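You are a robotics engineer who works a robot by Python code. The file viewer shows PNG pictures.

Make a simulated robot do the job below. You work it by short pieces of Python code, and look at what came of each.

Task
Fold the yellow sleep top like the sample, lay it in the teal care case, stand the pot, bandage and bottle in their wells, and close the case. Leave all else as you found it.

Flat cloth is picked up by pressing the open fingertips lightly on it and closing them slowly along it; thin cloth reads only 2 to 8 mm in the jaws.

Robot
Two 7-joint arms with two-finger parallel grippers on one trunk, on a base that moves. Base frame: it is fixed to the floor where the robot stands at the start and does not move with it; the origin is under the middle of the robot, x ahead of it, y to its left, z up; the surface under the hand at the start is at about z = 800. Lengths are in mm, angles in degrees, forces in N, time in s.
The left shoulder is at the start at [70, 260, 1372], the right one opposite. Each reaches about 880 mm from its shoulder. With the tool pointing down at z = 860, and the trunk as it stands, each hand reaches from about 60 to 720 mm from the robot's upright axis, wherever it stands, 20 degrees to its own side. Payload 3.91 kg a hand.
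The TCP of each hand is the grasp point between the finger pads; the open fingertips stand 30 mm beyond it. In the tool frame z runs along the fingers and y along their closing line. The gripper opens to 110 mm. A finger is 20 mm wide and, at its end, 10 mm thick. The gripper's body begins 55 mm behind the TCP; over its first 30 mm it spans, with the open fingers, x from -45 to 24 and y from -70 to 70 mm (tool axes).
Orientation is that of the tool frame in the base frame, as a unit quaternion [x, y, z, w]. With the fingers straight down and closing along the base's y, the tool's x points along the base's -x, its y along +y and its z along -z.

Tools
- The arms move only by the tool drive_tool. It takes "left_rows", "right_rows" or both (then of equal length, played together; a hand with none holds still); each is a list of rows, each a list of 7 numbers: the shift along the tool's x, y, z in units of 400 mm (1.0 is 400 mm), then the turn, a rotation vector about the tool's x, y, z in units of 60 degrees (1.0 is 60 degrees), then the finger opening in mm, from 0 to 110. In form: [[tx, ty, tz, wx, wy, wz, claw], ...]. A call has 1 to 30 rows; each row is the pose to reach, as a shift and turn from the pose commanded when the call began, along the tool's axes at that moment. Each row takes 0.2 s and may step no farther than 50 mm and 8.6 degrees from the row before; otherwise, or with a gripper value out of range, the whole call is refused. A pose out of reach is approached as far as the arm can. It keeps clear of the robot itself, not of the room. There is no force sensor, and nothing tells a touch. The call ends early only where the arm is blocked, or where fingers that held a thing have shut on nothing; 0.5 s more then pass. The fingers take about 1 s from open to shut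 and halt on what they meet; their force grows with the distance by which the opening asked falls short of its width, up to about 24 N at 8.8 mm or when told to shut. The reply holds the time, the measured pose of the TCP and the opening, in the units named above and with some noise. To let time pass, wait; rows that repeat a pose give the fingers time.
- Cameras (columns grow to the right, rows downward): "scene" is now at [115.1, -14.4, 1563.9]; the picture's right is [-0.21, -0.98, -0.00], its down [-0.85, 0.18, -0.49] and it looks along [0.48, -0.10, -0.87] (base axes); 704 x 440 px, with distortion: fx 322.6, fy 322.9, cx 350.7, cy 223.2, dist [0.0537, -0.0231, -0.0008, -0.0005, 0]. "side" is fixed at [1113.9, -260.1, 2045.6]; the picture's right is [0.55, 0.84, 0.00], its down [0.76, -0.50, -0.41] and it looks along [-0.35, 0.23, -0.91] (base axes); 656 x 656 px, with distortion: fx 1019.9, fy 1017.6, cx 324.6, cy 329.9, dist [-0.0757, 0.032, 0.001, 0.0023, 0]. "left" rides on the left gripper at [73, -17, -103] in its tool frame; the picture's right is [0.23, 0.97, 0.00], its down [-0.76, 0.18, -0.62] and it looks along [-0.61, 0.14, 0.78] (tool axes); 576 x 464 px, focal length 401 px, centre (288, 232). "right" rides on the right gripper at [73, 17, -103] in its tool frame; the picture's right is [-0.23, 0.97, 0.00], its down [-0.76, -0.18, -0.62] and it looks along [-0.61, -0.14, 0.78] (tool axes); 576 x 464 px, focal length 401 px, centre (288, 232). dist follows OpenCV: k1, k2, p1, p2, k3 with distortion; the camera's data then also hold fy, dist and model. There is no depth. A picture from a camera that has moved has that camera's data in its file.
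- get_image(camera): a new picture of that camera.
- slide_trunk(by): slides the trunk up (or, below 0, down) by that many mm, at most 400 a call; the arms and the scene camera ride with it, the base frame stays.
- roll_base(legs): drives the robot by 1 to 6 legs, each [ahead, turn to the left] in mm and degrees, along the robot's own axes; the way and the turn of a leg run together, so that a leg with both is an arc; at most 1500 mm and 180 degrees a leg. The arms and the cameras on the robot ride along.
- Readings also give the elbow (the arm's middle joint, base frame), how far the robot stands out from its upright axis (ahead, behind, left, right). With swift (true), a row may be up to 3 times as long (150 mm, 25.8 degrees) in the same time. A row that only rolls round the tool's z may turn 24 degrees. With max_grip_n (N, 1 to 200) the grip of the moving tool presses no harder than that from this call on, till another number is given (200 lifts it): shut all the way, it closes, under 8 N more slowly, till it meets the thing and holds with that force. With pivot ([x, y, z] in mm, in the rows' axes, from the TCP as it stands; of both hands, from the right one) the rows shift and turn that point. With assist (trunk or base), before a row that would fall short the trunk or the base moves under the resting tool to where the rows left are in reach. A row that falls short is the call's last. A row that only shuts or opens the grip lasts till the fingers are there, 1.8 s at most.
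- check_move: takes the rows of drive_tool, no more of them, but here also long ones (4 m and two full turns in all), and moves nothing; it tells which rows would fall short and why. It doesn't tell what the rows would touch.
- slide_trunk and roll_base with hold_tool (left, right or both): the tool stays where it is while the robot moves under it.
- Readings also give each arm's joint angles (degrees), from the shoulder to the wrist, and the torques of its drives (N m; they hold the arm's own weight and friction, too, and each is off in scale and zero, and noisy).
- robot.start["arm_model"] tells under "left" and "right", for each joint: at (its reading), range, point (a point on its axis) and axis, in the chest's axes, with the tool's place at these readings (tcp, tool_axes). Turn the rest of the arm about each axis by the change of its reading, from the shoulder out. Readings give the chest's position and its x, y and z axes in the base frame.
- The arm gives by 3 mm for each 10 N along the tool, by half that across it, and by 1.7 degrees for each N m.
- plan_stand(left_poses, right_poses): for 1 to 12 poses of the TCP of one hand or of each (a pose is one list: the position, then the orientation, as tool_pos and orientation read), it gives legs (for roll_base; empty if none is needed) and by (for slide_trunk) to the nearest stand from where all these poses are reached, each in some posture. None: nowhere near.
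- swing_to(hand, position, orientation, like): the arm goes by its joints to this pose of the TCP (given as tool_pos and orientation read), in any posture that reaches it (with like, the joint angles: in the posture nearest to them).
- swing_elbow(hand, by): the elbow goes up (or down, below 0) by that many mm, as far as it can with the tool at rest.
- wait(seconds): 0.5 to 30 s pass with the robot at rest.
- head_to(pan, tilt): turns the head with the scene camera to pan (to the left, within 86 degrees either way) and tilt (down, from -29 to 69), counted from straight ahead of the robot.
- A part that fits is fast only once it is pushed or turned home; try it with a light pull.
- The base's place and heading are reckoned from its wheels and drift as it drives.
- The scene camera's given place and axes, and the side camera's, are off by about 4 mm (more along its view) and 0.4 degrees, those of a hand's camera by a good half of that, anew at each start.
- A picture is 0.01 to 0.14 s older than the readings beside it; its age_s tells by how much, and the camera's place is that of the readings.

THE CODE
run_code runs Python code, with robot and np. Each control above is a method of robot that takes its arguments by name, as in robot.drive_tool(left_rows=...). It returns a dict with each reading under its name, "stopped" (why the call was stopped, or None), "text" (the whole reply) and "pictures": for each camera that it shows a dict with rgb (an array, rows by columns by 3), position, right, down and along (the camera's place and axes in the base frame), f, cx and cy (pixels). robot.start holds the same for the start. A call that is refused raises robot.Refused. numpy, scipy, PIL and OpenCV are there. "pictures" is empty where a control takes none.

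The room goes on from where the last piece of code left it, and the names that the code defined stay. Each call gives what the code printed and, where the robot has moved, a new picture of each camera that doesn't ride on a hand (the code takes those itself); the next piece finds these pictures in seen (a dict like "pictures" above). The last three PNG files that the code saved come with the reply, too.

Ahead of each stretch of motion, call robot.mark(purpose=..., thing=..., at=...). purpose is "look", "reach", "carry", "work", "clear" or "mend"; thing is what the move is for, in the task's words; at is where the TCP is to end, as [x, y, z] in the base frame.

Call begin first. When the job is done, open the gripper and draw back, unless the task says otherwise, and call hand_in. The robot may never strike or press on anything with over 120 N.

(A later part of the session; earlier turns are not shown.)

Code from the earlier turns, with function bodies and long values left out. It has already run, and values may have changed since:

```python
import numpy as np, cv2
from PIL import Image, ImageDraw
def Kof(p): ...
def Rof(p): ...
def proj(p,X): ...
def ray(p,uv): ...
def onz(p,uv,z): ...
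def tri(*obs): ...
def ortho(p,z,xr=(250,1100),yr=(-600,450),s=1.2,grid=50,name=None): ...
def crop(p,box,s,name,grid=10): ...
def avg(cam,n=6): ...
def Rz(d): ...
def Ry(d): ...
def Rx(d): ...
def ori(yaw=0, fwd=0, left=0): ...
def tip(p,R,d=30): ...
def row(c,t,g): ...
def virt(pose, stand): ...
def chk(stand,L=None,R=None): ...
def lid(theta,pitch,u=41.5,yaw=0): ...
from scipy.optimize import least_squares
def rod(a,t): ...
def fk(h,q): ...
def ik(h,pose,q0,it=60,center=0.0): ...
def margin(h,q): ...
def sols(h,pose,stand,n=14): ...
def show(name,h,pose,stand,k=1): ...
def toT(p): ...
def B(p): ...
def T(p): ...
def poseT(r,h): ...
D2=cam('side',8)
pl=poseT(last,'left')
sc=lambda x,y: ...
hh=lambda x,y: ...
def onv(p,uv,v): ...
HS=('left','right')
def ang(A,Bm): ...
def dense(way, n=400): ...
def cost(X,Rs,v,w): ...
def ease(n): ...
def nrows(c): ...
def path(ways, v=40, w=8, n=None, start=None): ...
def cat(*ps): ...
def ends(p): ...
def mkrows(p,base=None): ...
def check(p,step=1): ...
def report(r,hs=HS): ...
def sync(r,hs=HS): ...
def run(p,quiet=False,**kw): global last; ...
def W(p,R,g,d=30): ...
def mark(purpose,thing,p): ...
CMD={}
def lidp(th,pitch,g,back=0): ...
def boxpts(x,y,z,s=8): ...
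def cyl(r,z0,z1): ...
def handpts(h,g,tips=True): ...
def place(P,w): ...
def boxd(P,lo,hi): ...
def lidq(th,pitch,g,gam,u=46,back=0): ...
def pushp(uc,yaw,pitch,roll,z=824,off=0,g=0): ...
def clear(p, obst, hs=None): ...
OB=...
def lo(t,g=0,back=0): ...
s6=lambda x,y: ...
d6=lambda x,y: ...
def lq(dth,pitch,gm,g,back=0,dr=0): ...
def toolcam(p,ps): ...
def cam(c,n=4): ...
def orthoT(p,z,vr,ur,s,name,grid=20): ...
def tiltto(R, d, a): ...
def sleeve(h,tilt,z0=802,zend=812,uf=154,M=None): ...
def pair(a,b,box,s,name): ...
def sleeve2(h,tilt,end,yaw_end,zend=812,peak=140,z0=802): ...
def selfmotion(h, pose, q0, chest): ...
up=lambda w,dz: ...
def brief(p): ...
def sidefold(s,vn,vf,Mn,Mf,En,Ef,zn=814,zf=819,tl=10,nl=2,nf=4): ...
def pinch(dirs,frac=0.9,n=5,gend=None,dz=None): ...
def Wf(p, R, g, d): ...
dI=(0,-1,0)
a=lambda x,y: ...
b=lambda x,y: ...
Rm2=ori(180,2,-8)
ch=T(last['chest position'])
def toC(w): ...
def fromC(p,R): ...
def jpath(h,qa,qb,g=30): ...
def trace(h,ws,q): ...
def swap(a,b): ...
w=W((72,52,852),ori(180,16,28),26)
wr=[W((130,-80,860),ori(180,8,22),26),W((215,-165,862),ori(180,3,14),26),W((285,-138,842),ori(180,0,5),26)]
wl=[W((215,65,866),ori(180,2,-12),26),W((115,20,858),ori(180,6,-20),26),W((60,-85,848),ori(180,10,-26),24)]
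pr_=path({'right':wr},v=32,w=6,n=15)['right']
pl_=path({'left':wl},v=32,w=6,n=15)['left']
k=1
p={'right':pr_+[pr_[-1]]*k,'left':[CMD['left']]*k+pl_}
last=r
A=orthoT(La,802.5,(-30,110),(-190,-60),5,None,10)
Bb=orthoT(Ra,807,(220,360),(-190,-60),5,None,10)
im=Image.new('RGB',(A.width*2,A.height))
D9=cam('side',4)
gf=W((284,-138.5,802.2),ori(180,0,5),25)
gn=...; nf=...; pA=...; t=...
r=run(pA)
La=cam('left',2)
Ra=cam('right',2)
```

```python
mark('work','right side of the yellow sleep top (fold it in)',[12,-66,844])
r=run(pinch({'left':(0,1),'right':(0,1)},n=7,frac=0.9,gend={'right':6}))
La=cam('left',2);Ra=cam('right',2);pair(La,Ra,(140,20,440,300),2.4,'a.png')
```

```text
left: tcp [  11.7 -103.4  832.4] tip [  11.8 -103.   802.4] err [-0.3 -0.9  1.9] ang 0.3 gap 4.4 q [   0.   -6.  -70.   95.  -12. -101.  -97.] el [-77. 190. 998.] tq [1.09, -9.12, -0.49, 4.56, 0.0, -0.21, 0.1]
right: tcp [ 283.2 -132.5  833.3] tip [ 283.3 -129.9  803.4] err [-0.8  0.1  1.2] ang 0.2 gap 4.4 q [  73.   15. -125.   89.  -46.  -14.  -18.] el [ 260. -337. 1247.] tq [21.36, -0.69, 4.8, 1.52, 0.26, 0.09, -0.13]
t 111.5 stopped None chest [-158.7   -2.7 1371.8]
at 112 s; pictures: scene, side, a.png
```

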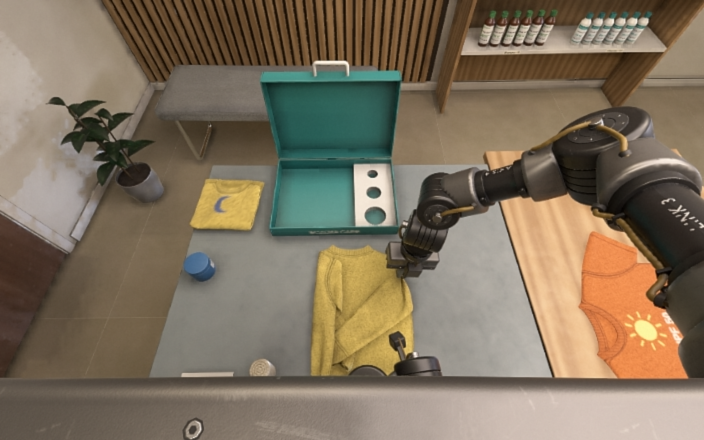

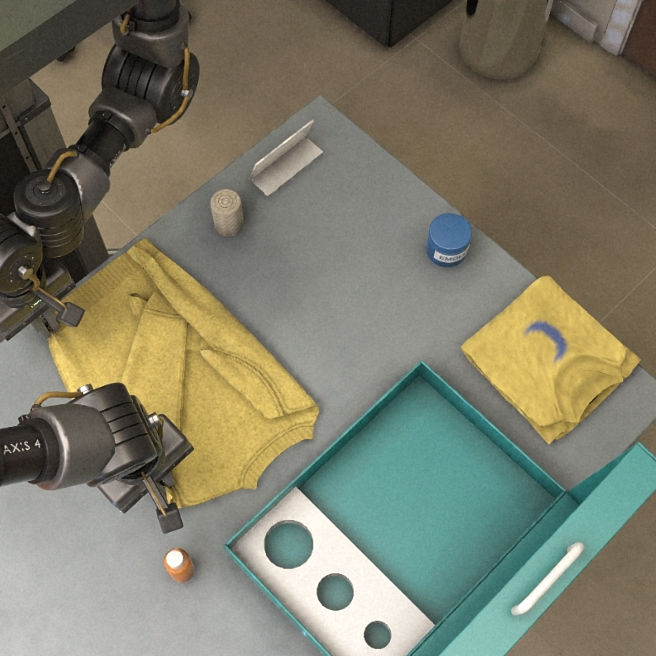

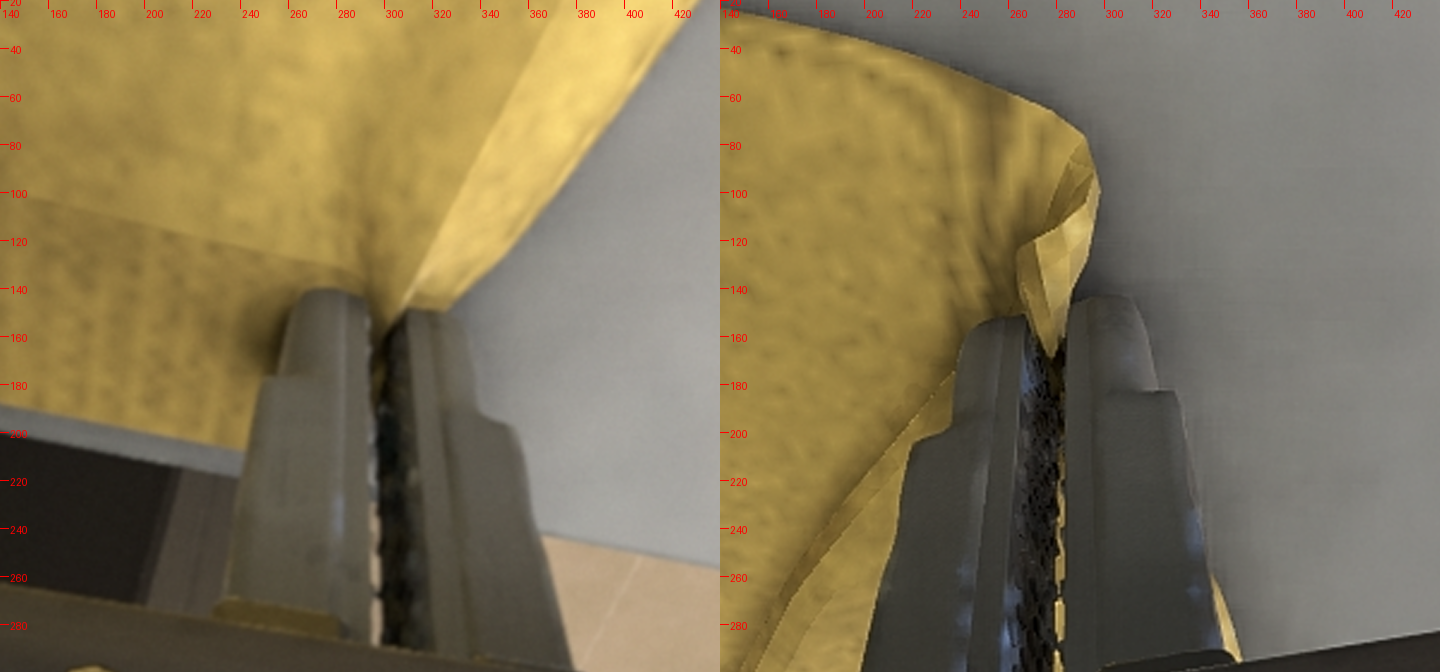

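```python
near=[W((11,-95,813),ori(180,0,0),0),W((10,-83,827),ori(180,0,-3),0),W((9,-69,839),ori(180,0,-7),0),W((9,-65,829),ori(180,0,-10),0),W((9.5,-66,815),ori(180,0,-10),0)]
far=[W((285,-120,818),ori(180,0,3),0),W((286,-98,840),ori(180,0,0),0),W((286,-72,857),ori(180,0,-6),0),W((286,-52,845),ori(180,0,-9),0),W((286,-43,821),ori(180,0,-10),0)]
p=path({'left':near,'right':far},v=11); t=check(p); assert 'every' in t
r=run(p)
La=cam('left',2);Ra=cam('right',2);pair(La,Ra,(60,0,500,300),1.7,'a.png')
D9=cam('side',4);orthoT(D9,808,(-40,420),(-300,300),2,'c.png',50)
S9=cam('scene',6);orthoT(S9,808,(-40,420),(-300,300),2,'b.png',50)
```

```text
14 rows, step 1 : every row is in reach
left: tcp [  9.6 -61.  844.8] tip [  9.5 -66.4 815.3] err [ 0.1 -0.2  0.3] ang 0.3 gap 4.4 q [  -8.    3.  -61.  109.  -14.  -94. -106.] el [-125.  249.  995.] tq [-0.19, -7.0, -1.66, 5.51, -0.18, 0.1, 0.1]
right: tcp [285.5 -37.9 850.7] tip [285.6 -43.  821.1] err [-0.5 -0.1  0.2] ang 0.4 gap 4.4 q [  72.   -8. -122.   72.  -67.   -9.   -6.] el [ 258. -185. 1244.] tq [22.49, -2.82, 4.95, 0.24, -0.3, -0.02, -0.12]
t 114.9 stopped None chest [-158.2   -2.6 1372.5]
at 115 s; pictures: scene, side, a.png, c.png, b.png
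```

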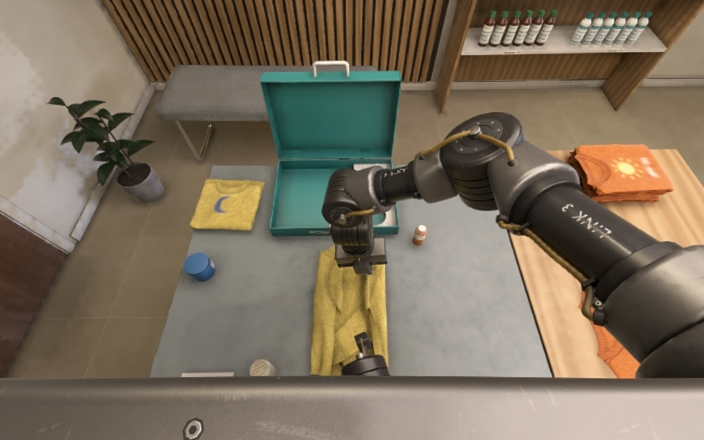

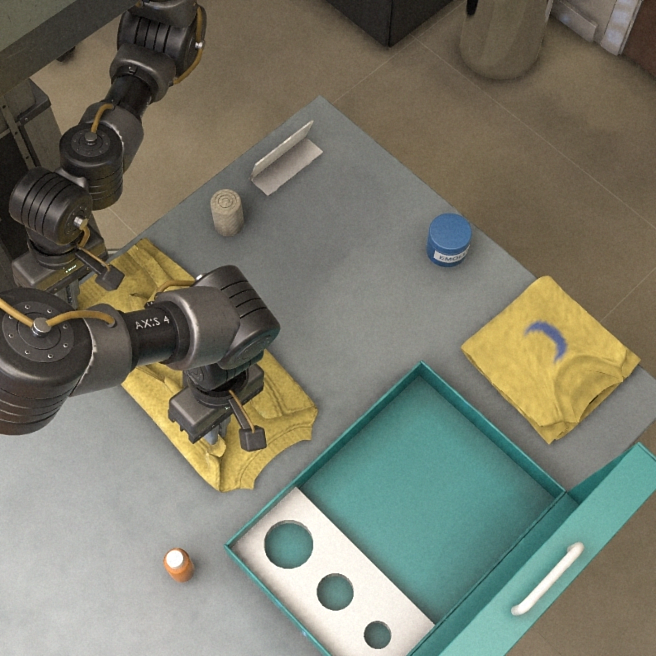

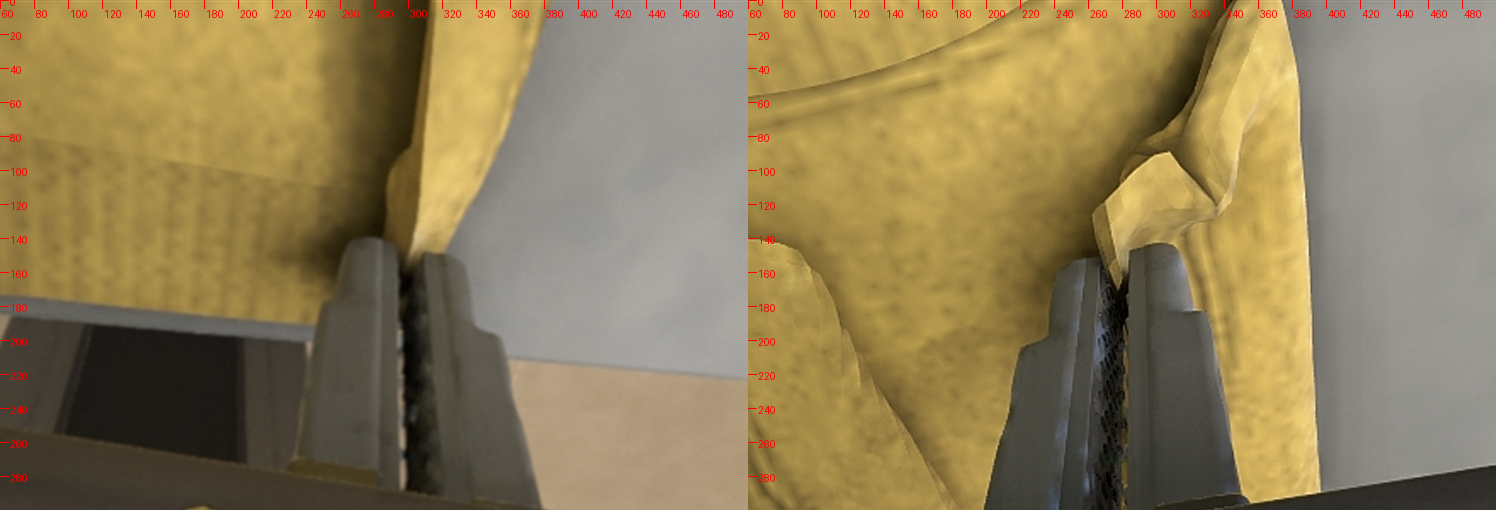

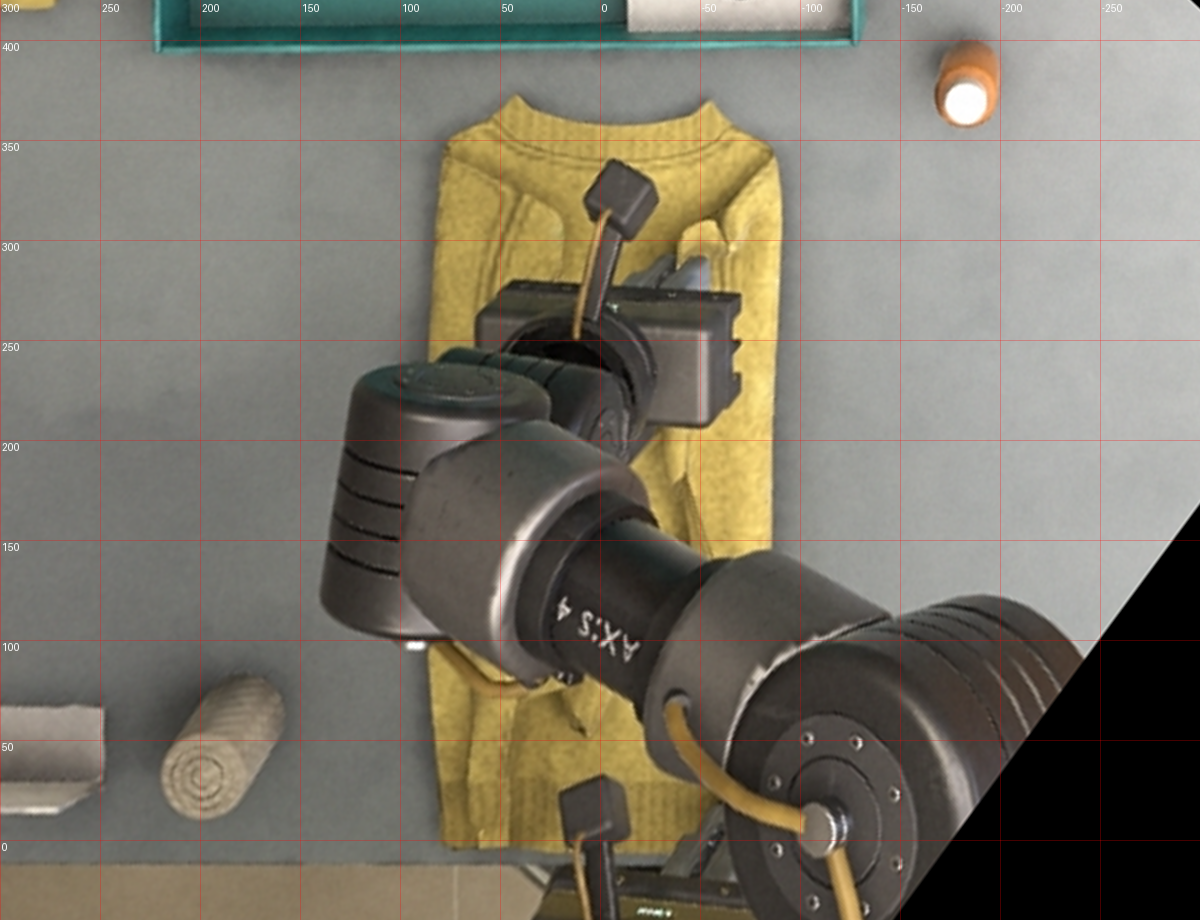

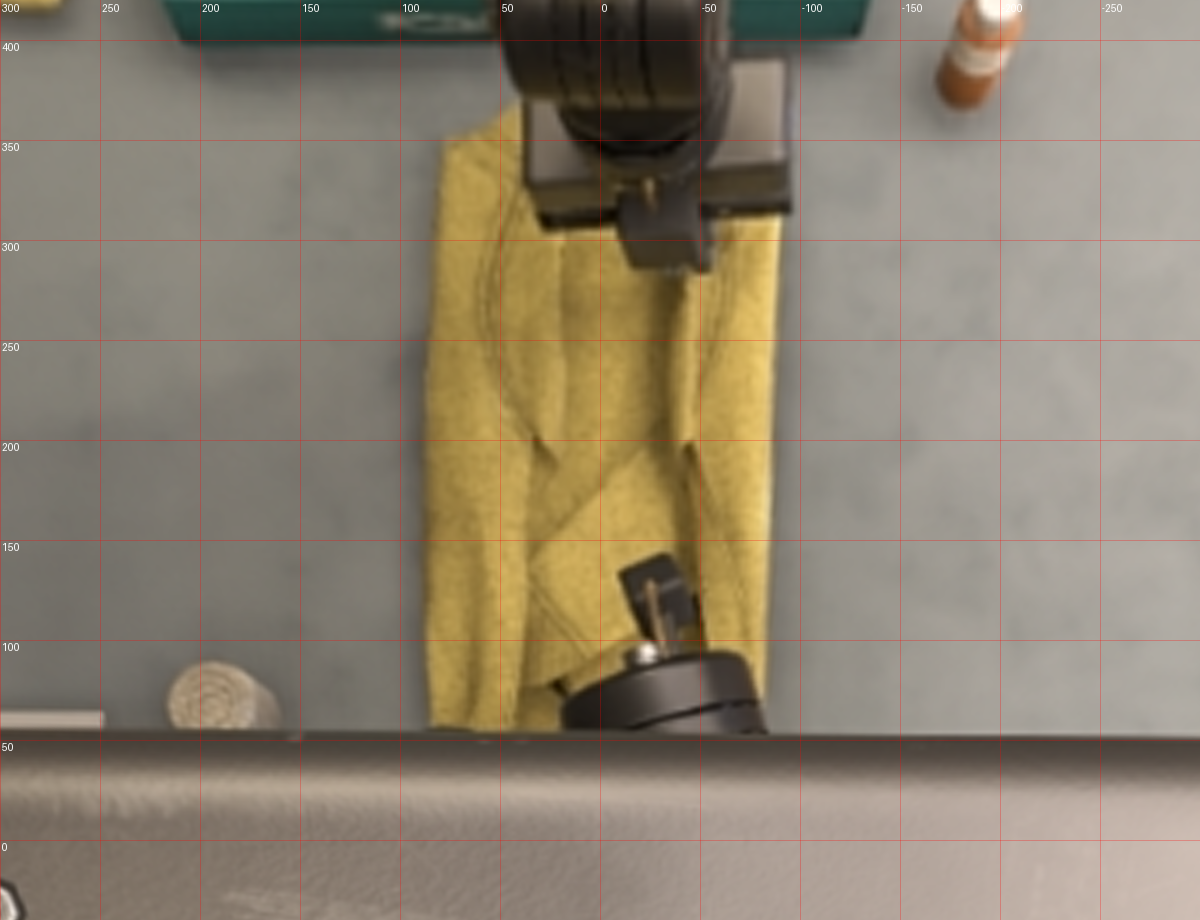

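```python
dJ=(0,1,0)
p1=path({'left':[Wf((9.5,-74,815),ori(180,0,-3),16,dJ),Wf((9.5,-82,814),ori(180,0,7),40,dJ)],'right':[Wf((287,-45,818),ori(180,0,-2),16,dJ),Wf((288,-45,817),ori(180,0,6),26,dJ)]},v=6,w=4)
t=check(p1); assert 'every' in t
mark('work','right side of the yellow sleep top (stroke the edge flat)',[12,-15,848])
r=run(p1)
Lb=cam('left',3);Rb=cam('right',2);pair(Lb,Rb,(140,0,460,280),2.3,'a.png')
```

```text
6 rows, step 1 : every row is in reach
left: tcp [  9.4 -65.5 845.9] tip [  9.4 -61.8 816.1] err [-0.1  0.3 -0.3] ang 0.3 gap 39.8 q [  -1.   -4.  -69.  100.  -13. -110.  -98.] el [-82. 204. 997.] tq [0.95, -10.81, -0.66, 5.88, 0.01, -0.25, 0.1]
right: tcp [287.7 -34.6 848.4] tip [287.7 -31.6 818.6] err [-0.3  0.6  0.2] ang 0.1 gap 24.7 q [  72.    3. -119.   81.  -52.  -13.  -13.] el [ 265. -259. 1238.] tq [22.26, -1.34, 5.52, 1.33, 0.27, 0.02, -0.15]
t 116.6 stopped None chest [-158.4   -1.8 1372.5]
at 117 s; pictures: scene, side, a.png
```

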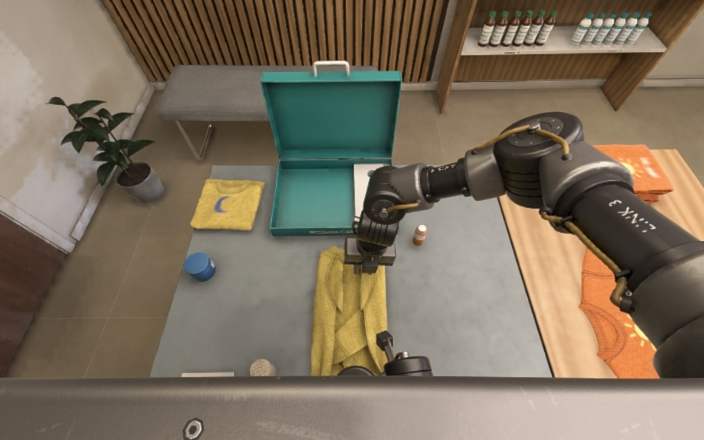

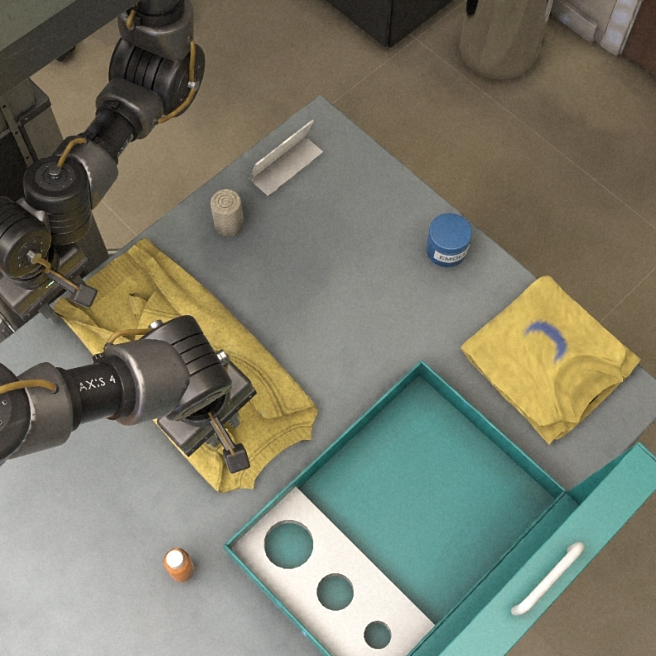

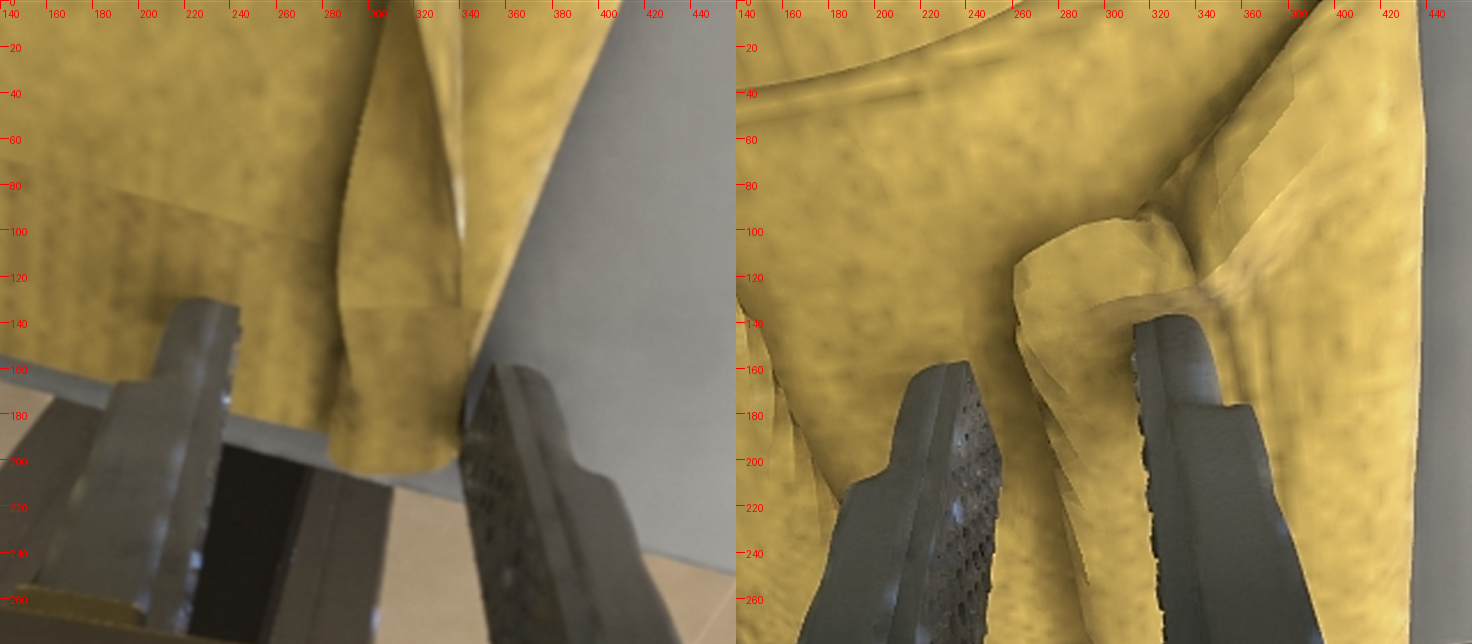

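```python
p2=path({'left':[Wf((10,-79,812.5),ori(180,0,8),44,dJ),Wf((11,-67,815),ori(180,0,10),48,dJ),Wf((12,-53,817),ori(180,0,11),50,dJ),Wf((13,-36,814.5),ori(180,0,11),50,dJ)],
         'right':[Wf((293,-38,815.5),ori(180,0,9),28,dJ),Wf((299,-22,815),ori(180,0,12),28,dJ)]},v=6.5,w=4)
p3=path({'left':[Wf((16,-30,828),ori(180,2,8),46,dJ),W((40,10,850),ori(180,8,-6),36)],'right':[Wf((299,-16,828),ori(180,0,10),28,dJ),W((305,-30,856),ori(172,0,8),30)]},v=20,start=ends(p2))
t=check(cat(p2,p3)); assert 'every' in t
r=run(p2,quiet=True)
mark('clear','right side of the yellow sleep top',p3['left'][-1][0])
r=run(p3)
Lb=cam('left',3);Rb=cam('right',2);pair(Lb,Rb,(0,0,576,320),1.3,'a.png')
D9=cam('side',4);orthoT(D9,808,(-40,420),(-300,300),2,'c.png',50)
S9=cam('scene',6);orthoT(S9,808,(-40,420),(-300,300),2,'b.png',50)
```

```text
12 rows, step 1 : every row is in reach
left: tcp [ 35.9  13.3 879.3] tip [ 40.1  10.1 849.8] err [ 0.1  0.2 -0.2] ang 0.1 gap 36.1 q [  -3.   13.  -65.  122.  -13. -100. -101.] el [-94. 316. 997.] tq [1.89, -4.26, -0.99, 5.84, 0.05, 0.05, 0.2]
right: tcp [304.7 -33.4 885.6] tip [304.7 -29.2 855.9] err [-0.3  0.8 -0.1] ang 0.2 gap 30.4 q [  74.    6. -114.   84.  -55.  -11.   -6.] el [ 271. -276. 1257.] tq [23.26, -1.92, 6.18, 1.18, 0.22, 0.11, -0.19]
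t 119.9 stopped None chest [-158.4   -1.9 1371.6]
at 120 s; pictures: scene, side, a.png, c.png, b.png
```

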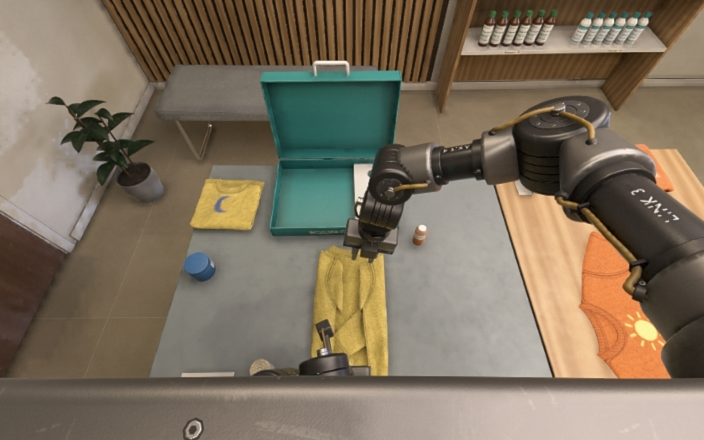

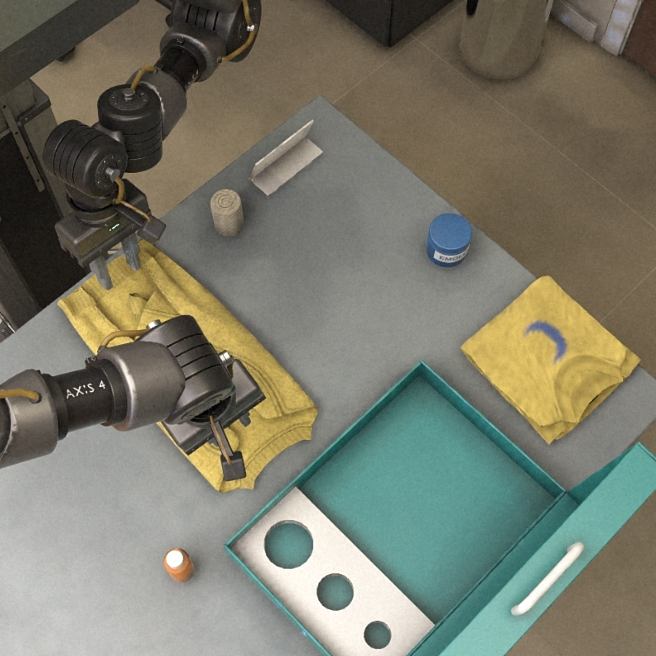

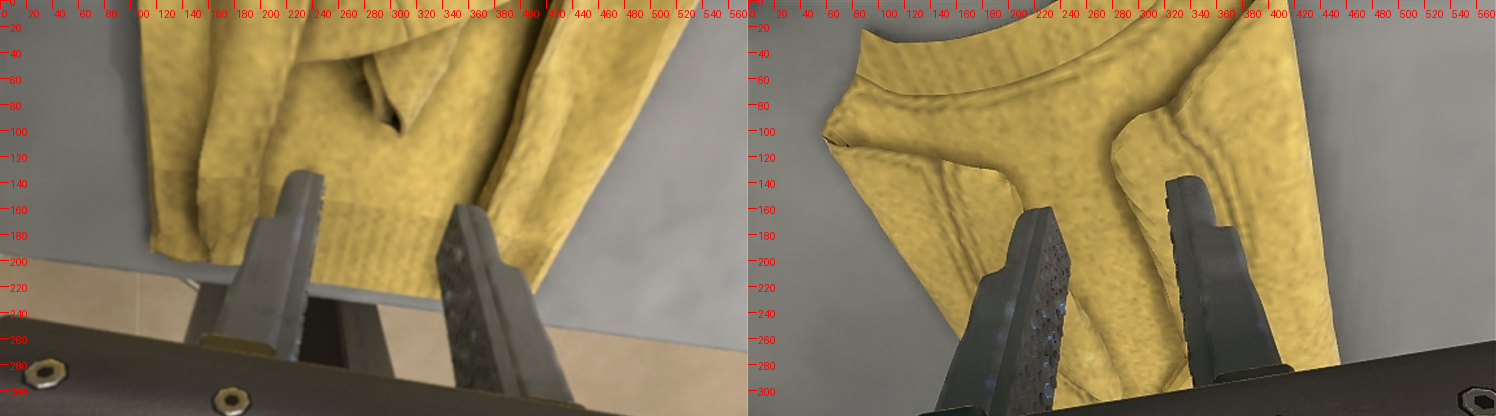

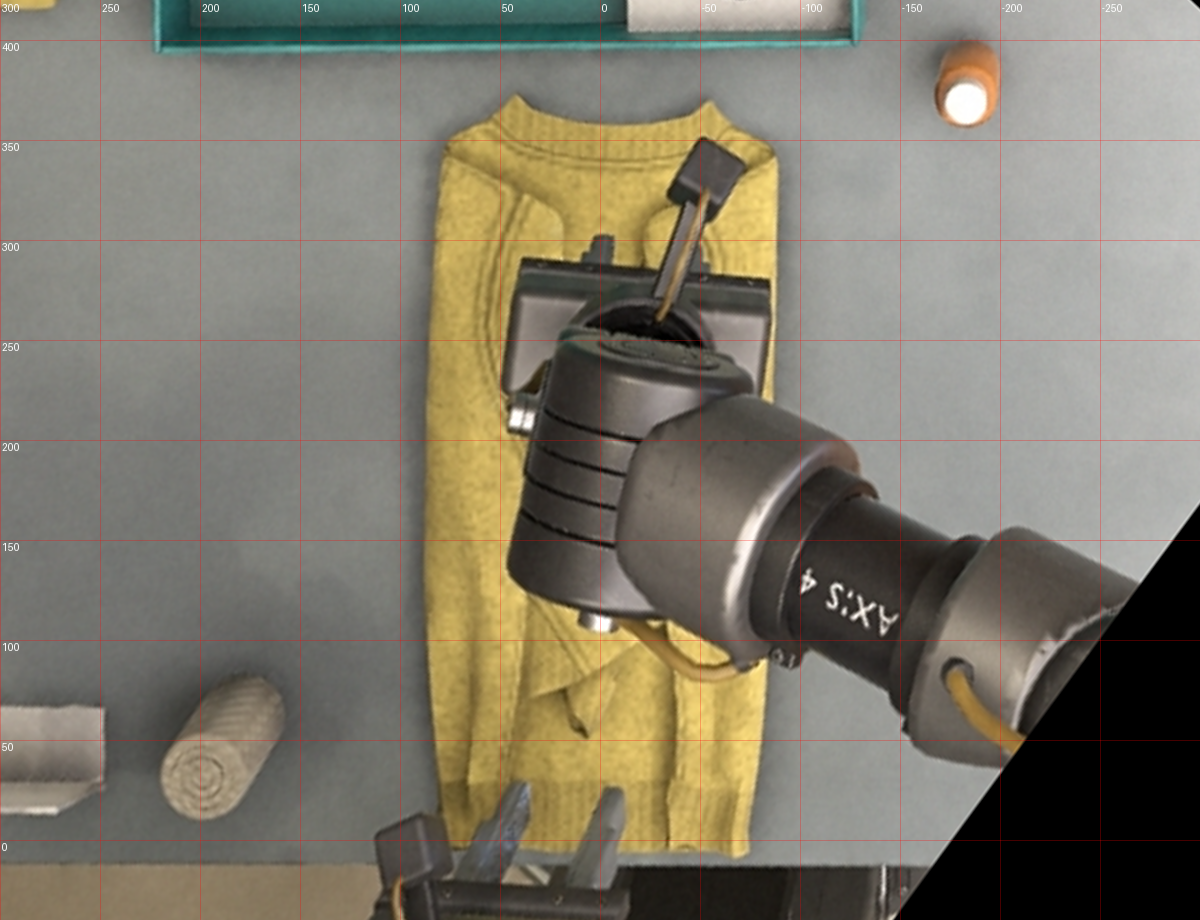

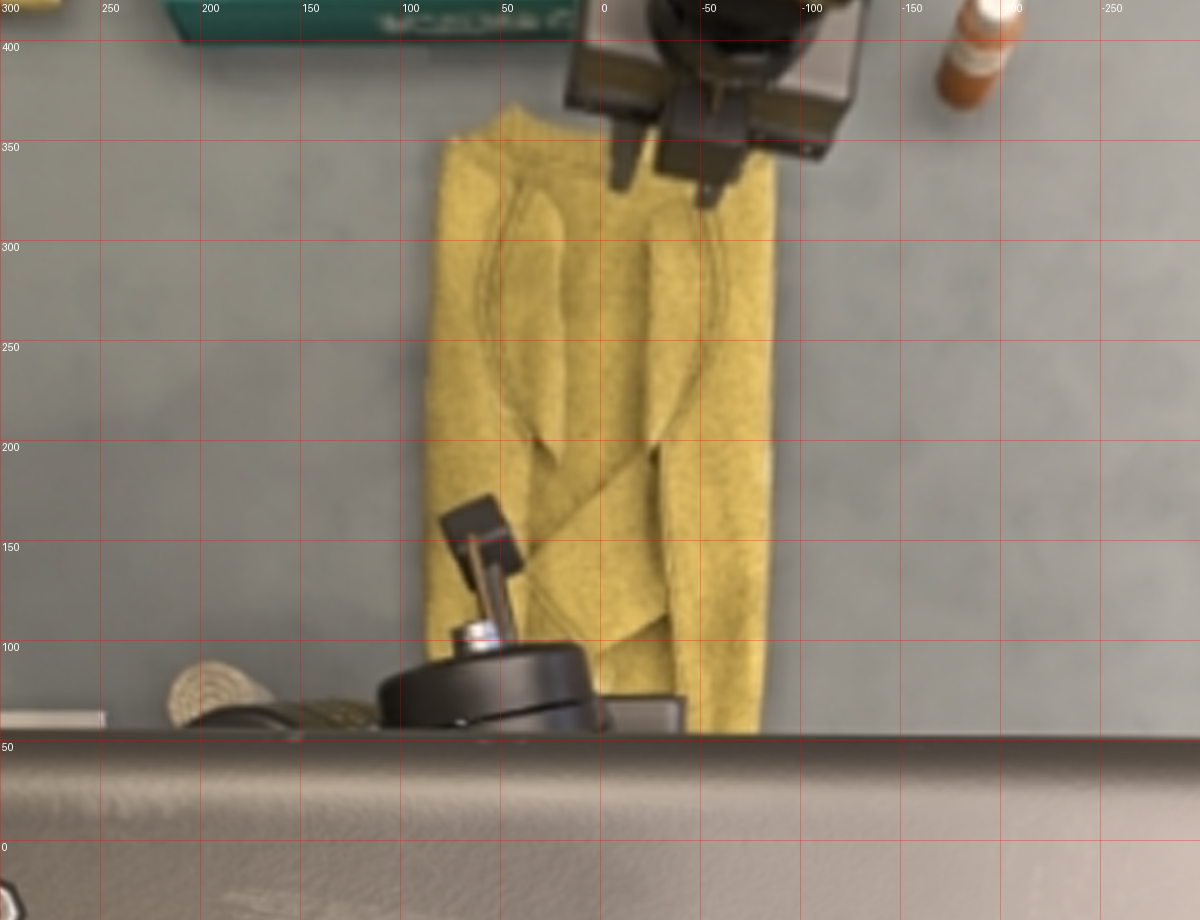

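```python
Dq=dict(D2); Dq['position']=D2['position']+np.array([-1,4,0])
z8=lambda x,y:np.array([220+x/8,290+y/8])
def f(a):
    x,y0,y1,z0,z1=a
    P=np.array([[x,y0,z0],[x,y1,z0],[x,y0,z1],[x,y1,z1]])@pl[1].T+pl[0]
    return (proj(Dq,P)-np.array([z8(700,340),z8(852,208),z8(705,443),z8(852,320)])).ravel()
def g(a): return np.r_[f(a),(a[1]+a[2])*0.3]
s=least_squares(g,[-70,-20,20,-125,-80]); print('box x,y0,y1,z0,z1',s.x,s.fun)
def hp(v,u,z,s,fwd,lean,g): return W((v,u,z),ori(-90*s,fwd,-s*lean),g)
st_=(-158.4,-2.5,-0.4,0)
for h,s,u in (('left',1,63),('right',-1,-73)):
    show('pick',h,hp(338,u,802,s,-4,6,0)[:2],st_,3)
    show('mid',h,hp(180,u,930,s,5,8,0)[:2],st_,3)
    show('end',h,hp(30,u,830,s,10,8,0)[:2],st_,3)
    show('sweep',h,hp(-20,u*.8,830,s,-10,12,0)[:2],st_,3)
```

```text
box x,y0,y1,z0,z1 [-43.5 -14.5  14.5 -92.8 -55.9] [ 0.1 -0.2  0.   0.2 -0.   0.2 -0.1 -0.2 -0. ]
pick left 7 | m17 q[ 60.   8. -92.  62. -67. -16.  49.] el[ 396.  283. 1179.] | m14 q[ 57.   8. -85.  60. -70. -21.  46.] el[ 388.  283. 1166.] | m12 q[ 56.   8. -82.  60. -72. -23.  44.] el[ 385.  283. 1161.]
mid left 5 | m19 q[  82.    8. -119.  125.  -63.  -31.  112.] el[ 443.  288. 1307.] | m19 q[  87.    5. -126.  125.  -55.  -30.  113.] el[ 448.  271. 1334.] | m17 q[  80.   10. -115.  125.  -67.  -31.  112.] el[ 439.  296. 1292.]
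end left 3 | m18 q[ 12.  27. -93. 126.  19. -91. -14.] el[ 142.  404. 1028.] | m1 q[ -35.  -22.  -32.  124.   83.  -61. -161.] el[-106.  103. 1075.] | m1 q[ -35.  -22.  -32.  124.   83.  -61. -161.] el[-106.  103. 1075.]
sweep left 9 | m21 q[  53.    9. -121.  123.  -61.  -45.  104.] el[ 361.  290. 1130.] | m21 q[  55.    7. -124.  123.  -57.  -45.  105.] el[ 371.  280. 1141.] | m21 q[  55.    7. -124.  123.  -57.  -45.  105.] el[ 371.  280. 1141.]
pick right 9 | m28 q[  70.    5. -117.   66.  -53.   -1.   63.] el[ 421. -266. 1229.] | m19 q[ 61.   7. -96.  62. -65. -13.  51.] el[ 401. -279. 1188.] | m16 q[ 59.   8. -91.  61. -68. -17.  48.] el[ 395. -280. 1177.]
mid right 3 | m18 q[  80.   10. -116.  125.  -66.  -31.  111.] el[ 440. -297. 1295.] | m14 q[  78.   11. -113.  125.  -70.  -31.  110.] el[ 436. -303. 1281.] | m11 q[  76.   12. -110.  125.  -73.  -32.  110.] el[ 432. -308. 1270.]
end right 11 | m19 q[-17.  14. -40. 125. -54. -91.   6.] el[ -14. -332. 1009.] | m19 q[-13.  18. -47. 125. -42. -91.   3.] el[   5. -354. 1010.] | m18 q[ -6.  24. -61. 126. -22. -90.  -4.] el[  45. -386. 1015.]
sweep right 7 | m21 q[  52.    9. -119.  123.  -62.  -45.  103.] el[ 357. -296. 1126.] | m14 q[ -31.   -2.  -29.  124.   -5. -101.  -61.] el[-104. -233. 1035.] | m14 q[ -32.   -3.  -27.  124.   -9. -101.  -60.] el[-107. -224. 1038.]
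at 120 s; pictures: none, as the robot has not moved
```

```python
def handpts(h,g,tips=True):
    s=-1 if h=='left' else 1
    P=[boxpts((-25,25),(-70,70),(-108,-55)),boxpts((-45,-24),(-16,16),(-95,-55)),boxpts((58,95),(s*17-18,s*17+18),(-130,-92)),cyl(42,-150,-108),cyl(56,-245,-150)]
    for k in (-1,1):
        P.append(boxpts((-10,10),(k*g/2,k*(g/2+17)),(-55,10),5))
        if tips: P.append(boxpts((-10,10),(k*g/2,k*(g/2+9)),(10,30),4))
    return np.vstack(P)
report(last)
UU={'left':63,'right':-73}; SG={'left':1,'right':-1}
def both(f): return {h:f(h,SG[h],UU[h]) for h in HS}
arc=[(308,825,-2),(270,866,4),(220,908,10),(170,924,14),(120,906,14),(76,863,11),(53,837,8),(46,827,6)]
for lean in (3,6):
    pA=path({'left':[W((180,75,868),ori(222,10,-5),34),hp(336,66,845,1,-2,lean,34)],'right':[hp(336,-76,845,-1,-2,lean,34)]},v=38)
    pB=path(both(lambda h,s,u:[hp(338,u,803,s,-4.5,lean,34)]),v=22,start=ends(pA))
    pC=path(both(lambda h,s,u:[hp(v,u,z,s,f,lean,0) for v,z,f in arc]),v=45,start=ends(pB))
    pD=path(both(lambda h,s,u:[hp(-15,u*.85,828,s,-10,lean+5,40)]),v=35,start=ends(pC))
    pp=cat(pA,pB,pC,pD); print(lean,len(pA['left']),len(pB['left']),len(pC['left']),brief(pp)); clear(pp,OB)
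```

```text
left: tcp [ 35.9  13.3 879.3] tip [ 40.1  10.1 849.8] err [ 0.1  0.2 -0.2] ang 0.1 gap 36.1 q [  -3.   13.  -65.  122.  -13. -100. -101.] el [-94. 316. 997.] tq [1.89, -4.26, -0.99, 5.84, 0.05, 0.05, 0.2]
right: tcp [304.7 -33.4 885.6] tip [304.7 -29.2 855.9] err [-0.3  0.8 -0.1] ang 0.2 gap 30.4 q [  74.    6. -114.   84.  -55.  -11.   -6.] el [ 271. -276. 1257.] tq [23.26, -1.92, 6.18, 1.18, 0.22, 0.11, -0.19]
t 119.9 stopped None chest [-158.4   -1.9 1371.6]
3 13 2 10 28r left hand would fall short: row 15, 20, 21, 22, 23, 24, 25 (row 15: the arm would meet the robot's body; short by 21.0 mm and 1.0 degrees; another posture of the arm reaches the last pose
{'hands': (43.0, 21), 'l-table': (0.4, 14), 'l-case': (25.8, 14), 'r-table': (0.4, 14), 'r-case': (25.8, 14), 'r-bottle': (54.6, 14)}
6 13 2 10 28r left hand would fall short: row 14, 15, 16, 21, 22 (row 14: the arm would meet the robot's body; short by 11.0 mm and 1.0 degrees; another posture of the arm reaches the last pose
{'hands': (58.0, 27), 'l-table': (-0.1, 14), 'l-case': (25.7, 14), 'r-table': (-0.1, 14), 'r-case': (25.7, 14), 'r-bottle': (49.5, 14)}
at 120 s; pictures: scene, side
```

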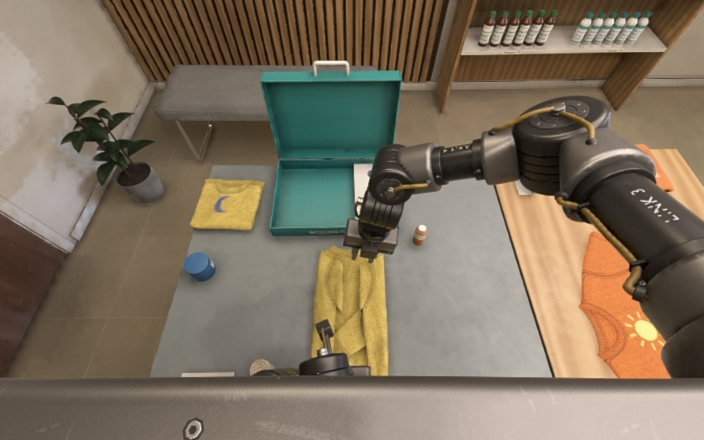

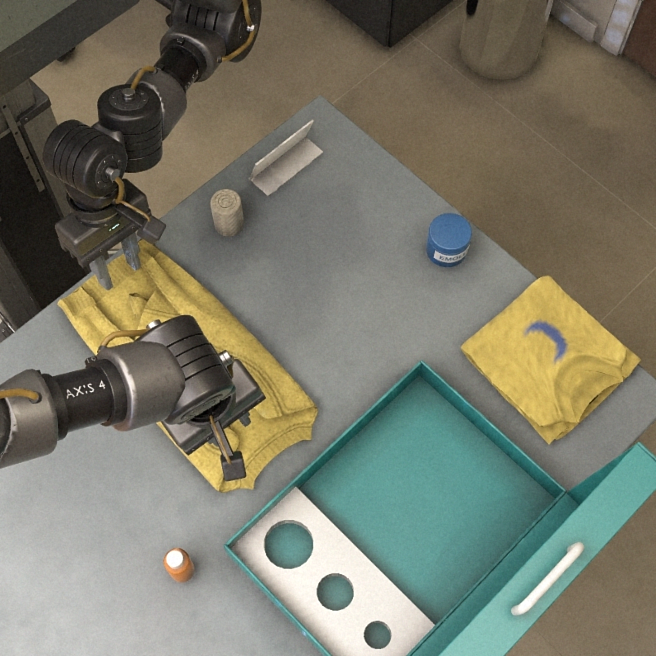

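```python
ch=T(last['chest position'])
for w in (W((85,-15,855),ori(195,17,-28),34),W((120,10,858),ori(205,18,-30),34),W((160,30,860),ori(215,18,-30),34)):
    p=path({'left':[w]},v=30,w=6)
    q=trace('left',p['left'],last['left_joint angles']); print(w[0],q.round(),(fk('left',q)[2][3]+ch).round(),brief(p)); clear(p,OB); selfmotion('left',w,q,ch)
```

```text
[ 76.2  -1.5 880.3] [  7.  25. -79. 123.   7. -70. -85.] [ -41.  389. 1018.] 7r every row is in reach
{'hands': (152.0, 1), 'l-table': (40.2, 6)}
   [ -39.  -21.  -18.  123.   -1.  -69. -162.] [-287.  115. 1081.]
   [ -32.   -5.  -30.  123.    1.  -69. -142.] [-264.  212. 1038.]
   [ -22.    9.  -45.  123.    4.  -69. -122.] [-206.  296. 1013.]
   [  -8.   19.  -61.  123.    5.  -70. -103.] [-128.  357. 1007.]
   [  7.  25. -79. 123.   7. -70. -85.] [ -41.  389. 1018.]
   [ 22.  26. -97. 123.   7. -70. -67.] [  44.  395. 1043.]
   [  38.   22. -114.  123.    7.  -71.  -48.] [ 123.  376. 1079.]
   [  52.   15. -130.  123.    6.  -71.  -29.] [ 191.  331. 1125.]
   [  63.    3. -144.  123.    4.  -71.   -7.] [ 237.  262. 1176.]
   [  64.    1. -146.  123.    4.  -71.   -3.] [ 242.  248. 1185.]
[110.7  24.3 882.7] [ -30.  -22.    2.  122.  -52.  -71. -113.] [-237.  118. 1052.] 8r every row is in reach
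{'hands': (125.0, 7), 'l-table': (42.5, 4), 'l-bandage': (55.2, 7)}
   [ -30.  -22.    2.  122.  -52.  -71. -113.] [-237.  118. 1052.]
   [-27.  -8. -11. 122. -46. -69. -99.] [-229.  201. 1023.]
   [-21.   5. -24. 122. -39. -67. -86.] [-195.  281. 1008.]
   [-12.  17. -39. 123. -31. -66. -74.] [-142.  347. 1006.]
   [ -1.  25. -56. 123. -22. -65. -64.] [ -78.  393. 1017.]
   [ 11.  29. -73. 123. -15. -64. -55.] [ -12.  419. 1036.]
   [ 25.  31. -91. 123.  -7. -64. -46.] [  54.  426. 1062.]
   [  38.   29. -108.  123.    1.  -64.  -38.] [ 116.  415. 1093.]
   [  50.   23. -125.  123.    9.  -64.  -28.] [ 175.  386. 1130.]
   [  61.   15. -141.  123.   18.  -64.  -18.] [ 224.  335. 1170.]
   [  63.   13. -144.  123.   20.  -64.  -16.] [ 232.  323. 1178.]
[150.7  44.3 884.7] [ -24.  -22.  -18.  122.   35.  -83. -171.] [-201.  108. 1042.] 10r left hand would fall short: row 7, 8, 9, 10 (row 7: the arm would meet the robot's body; short by 14.0 mm and 5.0 degrees; another posture of the arm reaches the last pose
{'hands': (97.0, 9), 'l-table': (43.9, 4), 'l-bandage': (54.5, 8)}
   [ -24.  -22.  -18.  122.   35.  -83. -171.] [-201.  108. 1042.]
   [ -24.  -22.  -18.  122.   35.  -83. -171.] [-201.  108. 1042.]
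at 120 s; pictures: scene, side
```

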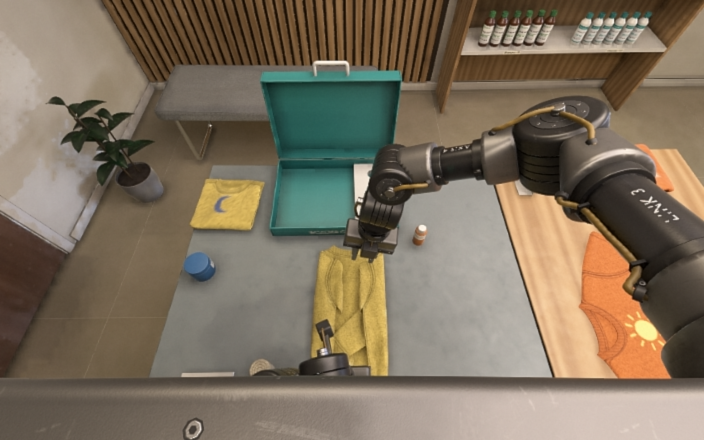

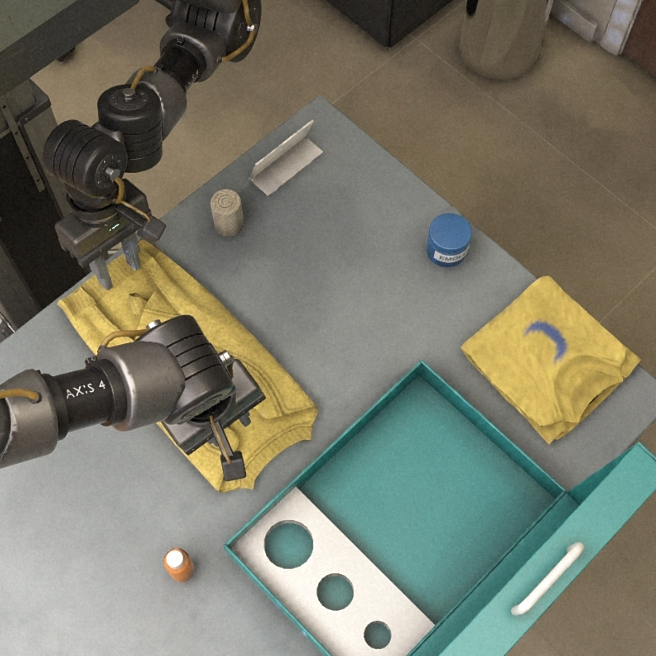

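```python
w=W((85,-15,855),ori(195,18.5,-27.5),34)
p=path({'left':[w]},v=30,w=6); assert 'every' in brief(p)
mark('reach','shoulders of the yellow sleep top',[338,63,832])
r=run(p)
print(T(r['left_elbow']))
if T(r['left_elbow'])[0]>-100:
    r=robot.swing_elbow(hand='left',by=1150-r['left_elbow'][2]); last=r; report(r)
for lean in (3,6):
    pA=path({'left':[W((190,45,866),ori(228,8,-20),34),hp(336,66,845,1,-2,lean,34)],'right':[hp(336,-76,845,-1,-2,lean,34)]},v=38)
    pB=path(both(lambda h,s,u:[hp(338,u,803,s,-4.5,lean,34)]),v=22,start=ends(pA))
    pC=path(both(lambda h,s,u:[hp(v,u,z,s,f,lean,0) for v,z,f in arc]),v=45,start=ends(pB))
    pD=path(both(lambda h,s,u:[hp(-15,u*.85,828,s,-10,lean+5,40)]),v=35,start=ends(pC))
    pp=cat(pA,pB,pC,pD); print(lean,len(pA['left']),len(pB['left']),len(pC['left']),brief(pp)); clear(pp,OB)
```

```text
left: tcp [ 74.9  -1.5 880.7] tip [ 84.5 -14.8 855.5] err [-0.5  0.3  0.5] ang 0.4 gap 33.3 q [  32.   23. -114.  123.   25.  -72.  -69.] el [  97.  376. 1061.] tq [6.59, -0.45, 3.03, 6.12, 0.36, 0.23, 0.14]
t 121.8 stopped None chest [-158.6   -2.  1371.3]
[  97.   375.8 1061. ]
left: tcp [ 74.7  -1.6 880.5] tip [ 84.2 -14.8 855.3] err [-0.8  0.3  0.3] ang 0.4 gap 33.3 q [  58.    8. -141.  123.   15.  -73.  -24.] el [ 220.  284. 1151.] tq [10.65, -1.71, 3.69, 5.05, 0.65, -0.03, 0.1]
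right: tcp [304.4 -33.3 885.4] tip [304.4 -29.1 855.7] err [-0.6  0.9 -0.3] ang 0.3 gap 30.4 q [  74.    6. -114.   84.  -55.  -11.   -6.] el [ 271. -276. 1257.] tq [23.61, -1.69, 6.61, 1.56, 0.32, 0.03, -0.11]
t 123.3 stopped None chest [-158.7   -2.  1372.5]
3 12 2 10 27r left hand would fall short: row 20, 21, 22, 23, 24, 25 (row 20: the arm would meet the other arm; short by 30.0 mm and 1.0 degrees; another posture of the arm reaches the last pose
{'hands': (43.0, 20), 'l-table': (0.4, 13), 'l-case': (25.8, 13), 'r-table': (0.4, 13), 'r-case': (25.8, 13), 'r-bottle': (54.6, 13)}
6 12 2 10 27r right hand would fall short: row 21, 22, 23, 24 (row 21: the arm would meet the other arm; short by 40.0 mm and 1.0 degrees; another posture of the arm reaches the last pose
{'hands': (58.0, 26), 'l-table': (-0.1, 13), 'l-case': (25.7, 13), 'r-table': (-0.1, 13), 'r-case': (25.7, 13), 'r-bottle': (49.5, 13)}
at 123 s; pictures: scene, side
```

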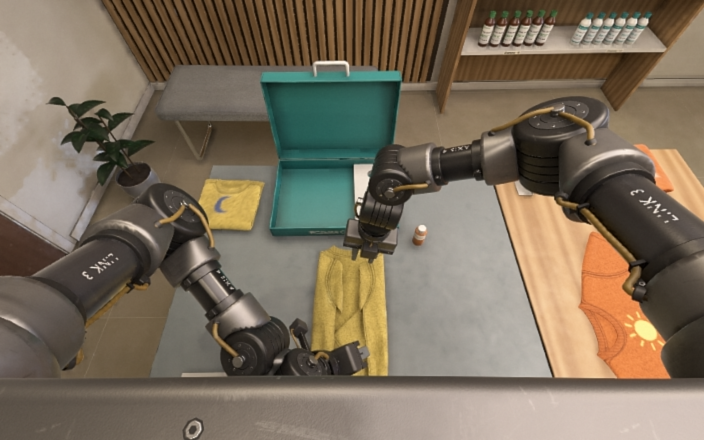

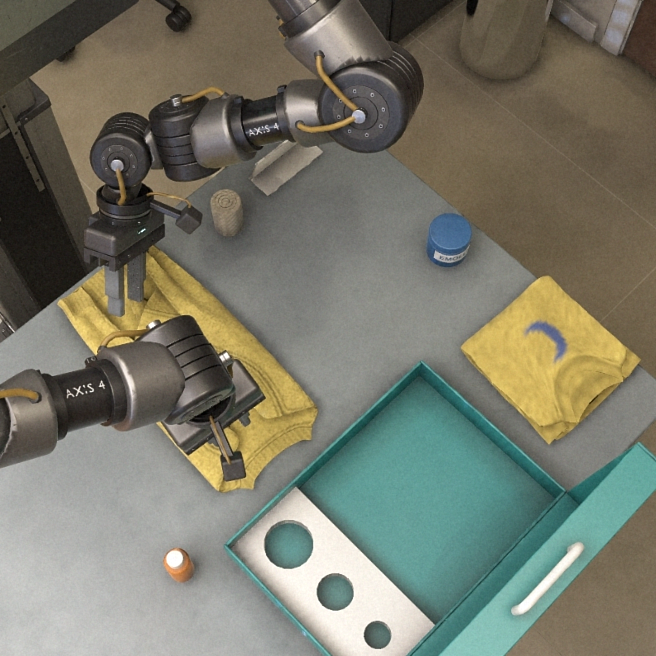

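```python
def halfpath(l0,l1,fs):
    pA=path({'left':[W((190,45,866),ori(228,8,-20),34),hp(336,66,845,1,-2,l0,34)],'right':[hp(336,-76,845,-1,-2,l0,34)]},v=45,w=8.5)
    pB=path(both(lambda h,s,u:[hp(338,u,803,s,-4.5,l0,34)]),v=22,start=ends(pA))
    pC=path(both(lambda h,s,u:[hp(v,u,z,s,f*fs,l0+(l1-l0)*min(1,i/4),0) for i,(v,z,f) in enumerate(arc)]),v=40,start=ends(pB))
    pD=path(both(lambda h,s,u:[hp(-15,u*.85,828,s,-10,l1+3,40)]),v=35,start=ends(pC))
    return cat(pA,pB,pC,pD)
for l0,l1,fs in ((3,12,1),(3,18,1),(3,10,0.3),(3,15,0.3),(3,10,0),(3,22,0.6)):
    print(l0,l1,fs,brief(halfpath(l0,l1,fs)))
```

```text
3 12 1 27r every row is in reach
3 18 1 27r every row is in reach
3 10 0.3 26r every row is in reach
3 15 0.3 26r every row is in reach
3 10 0 26r every row is in reach
3 22 0.6 26r every row is in reach
at 123 s; pictures: scene, side
```

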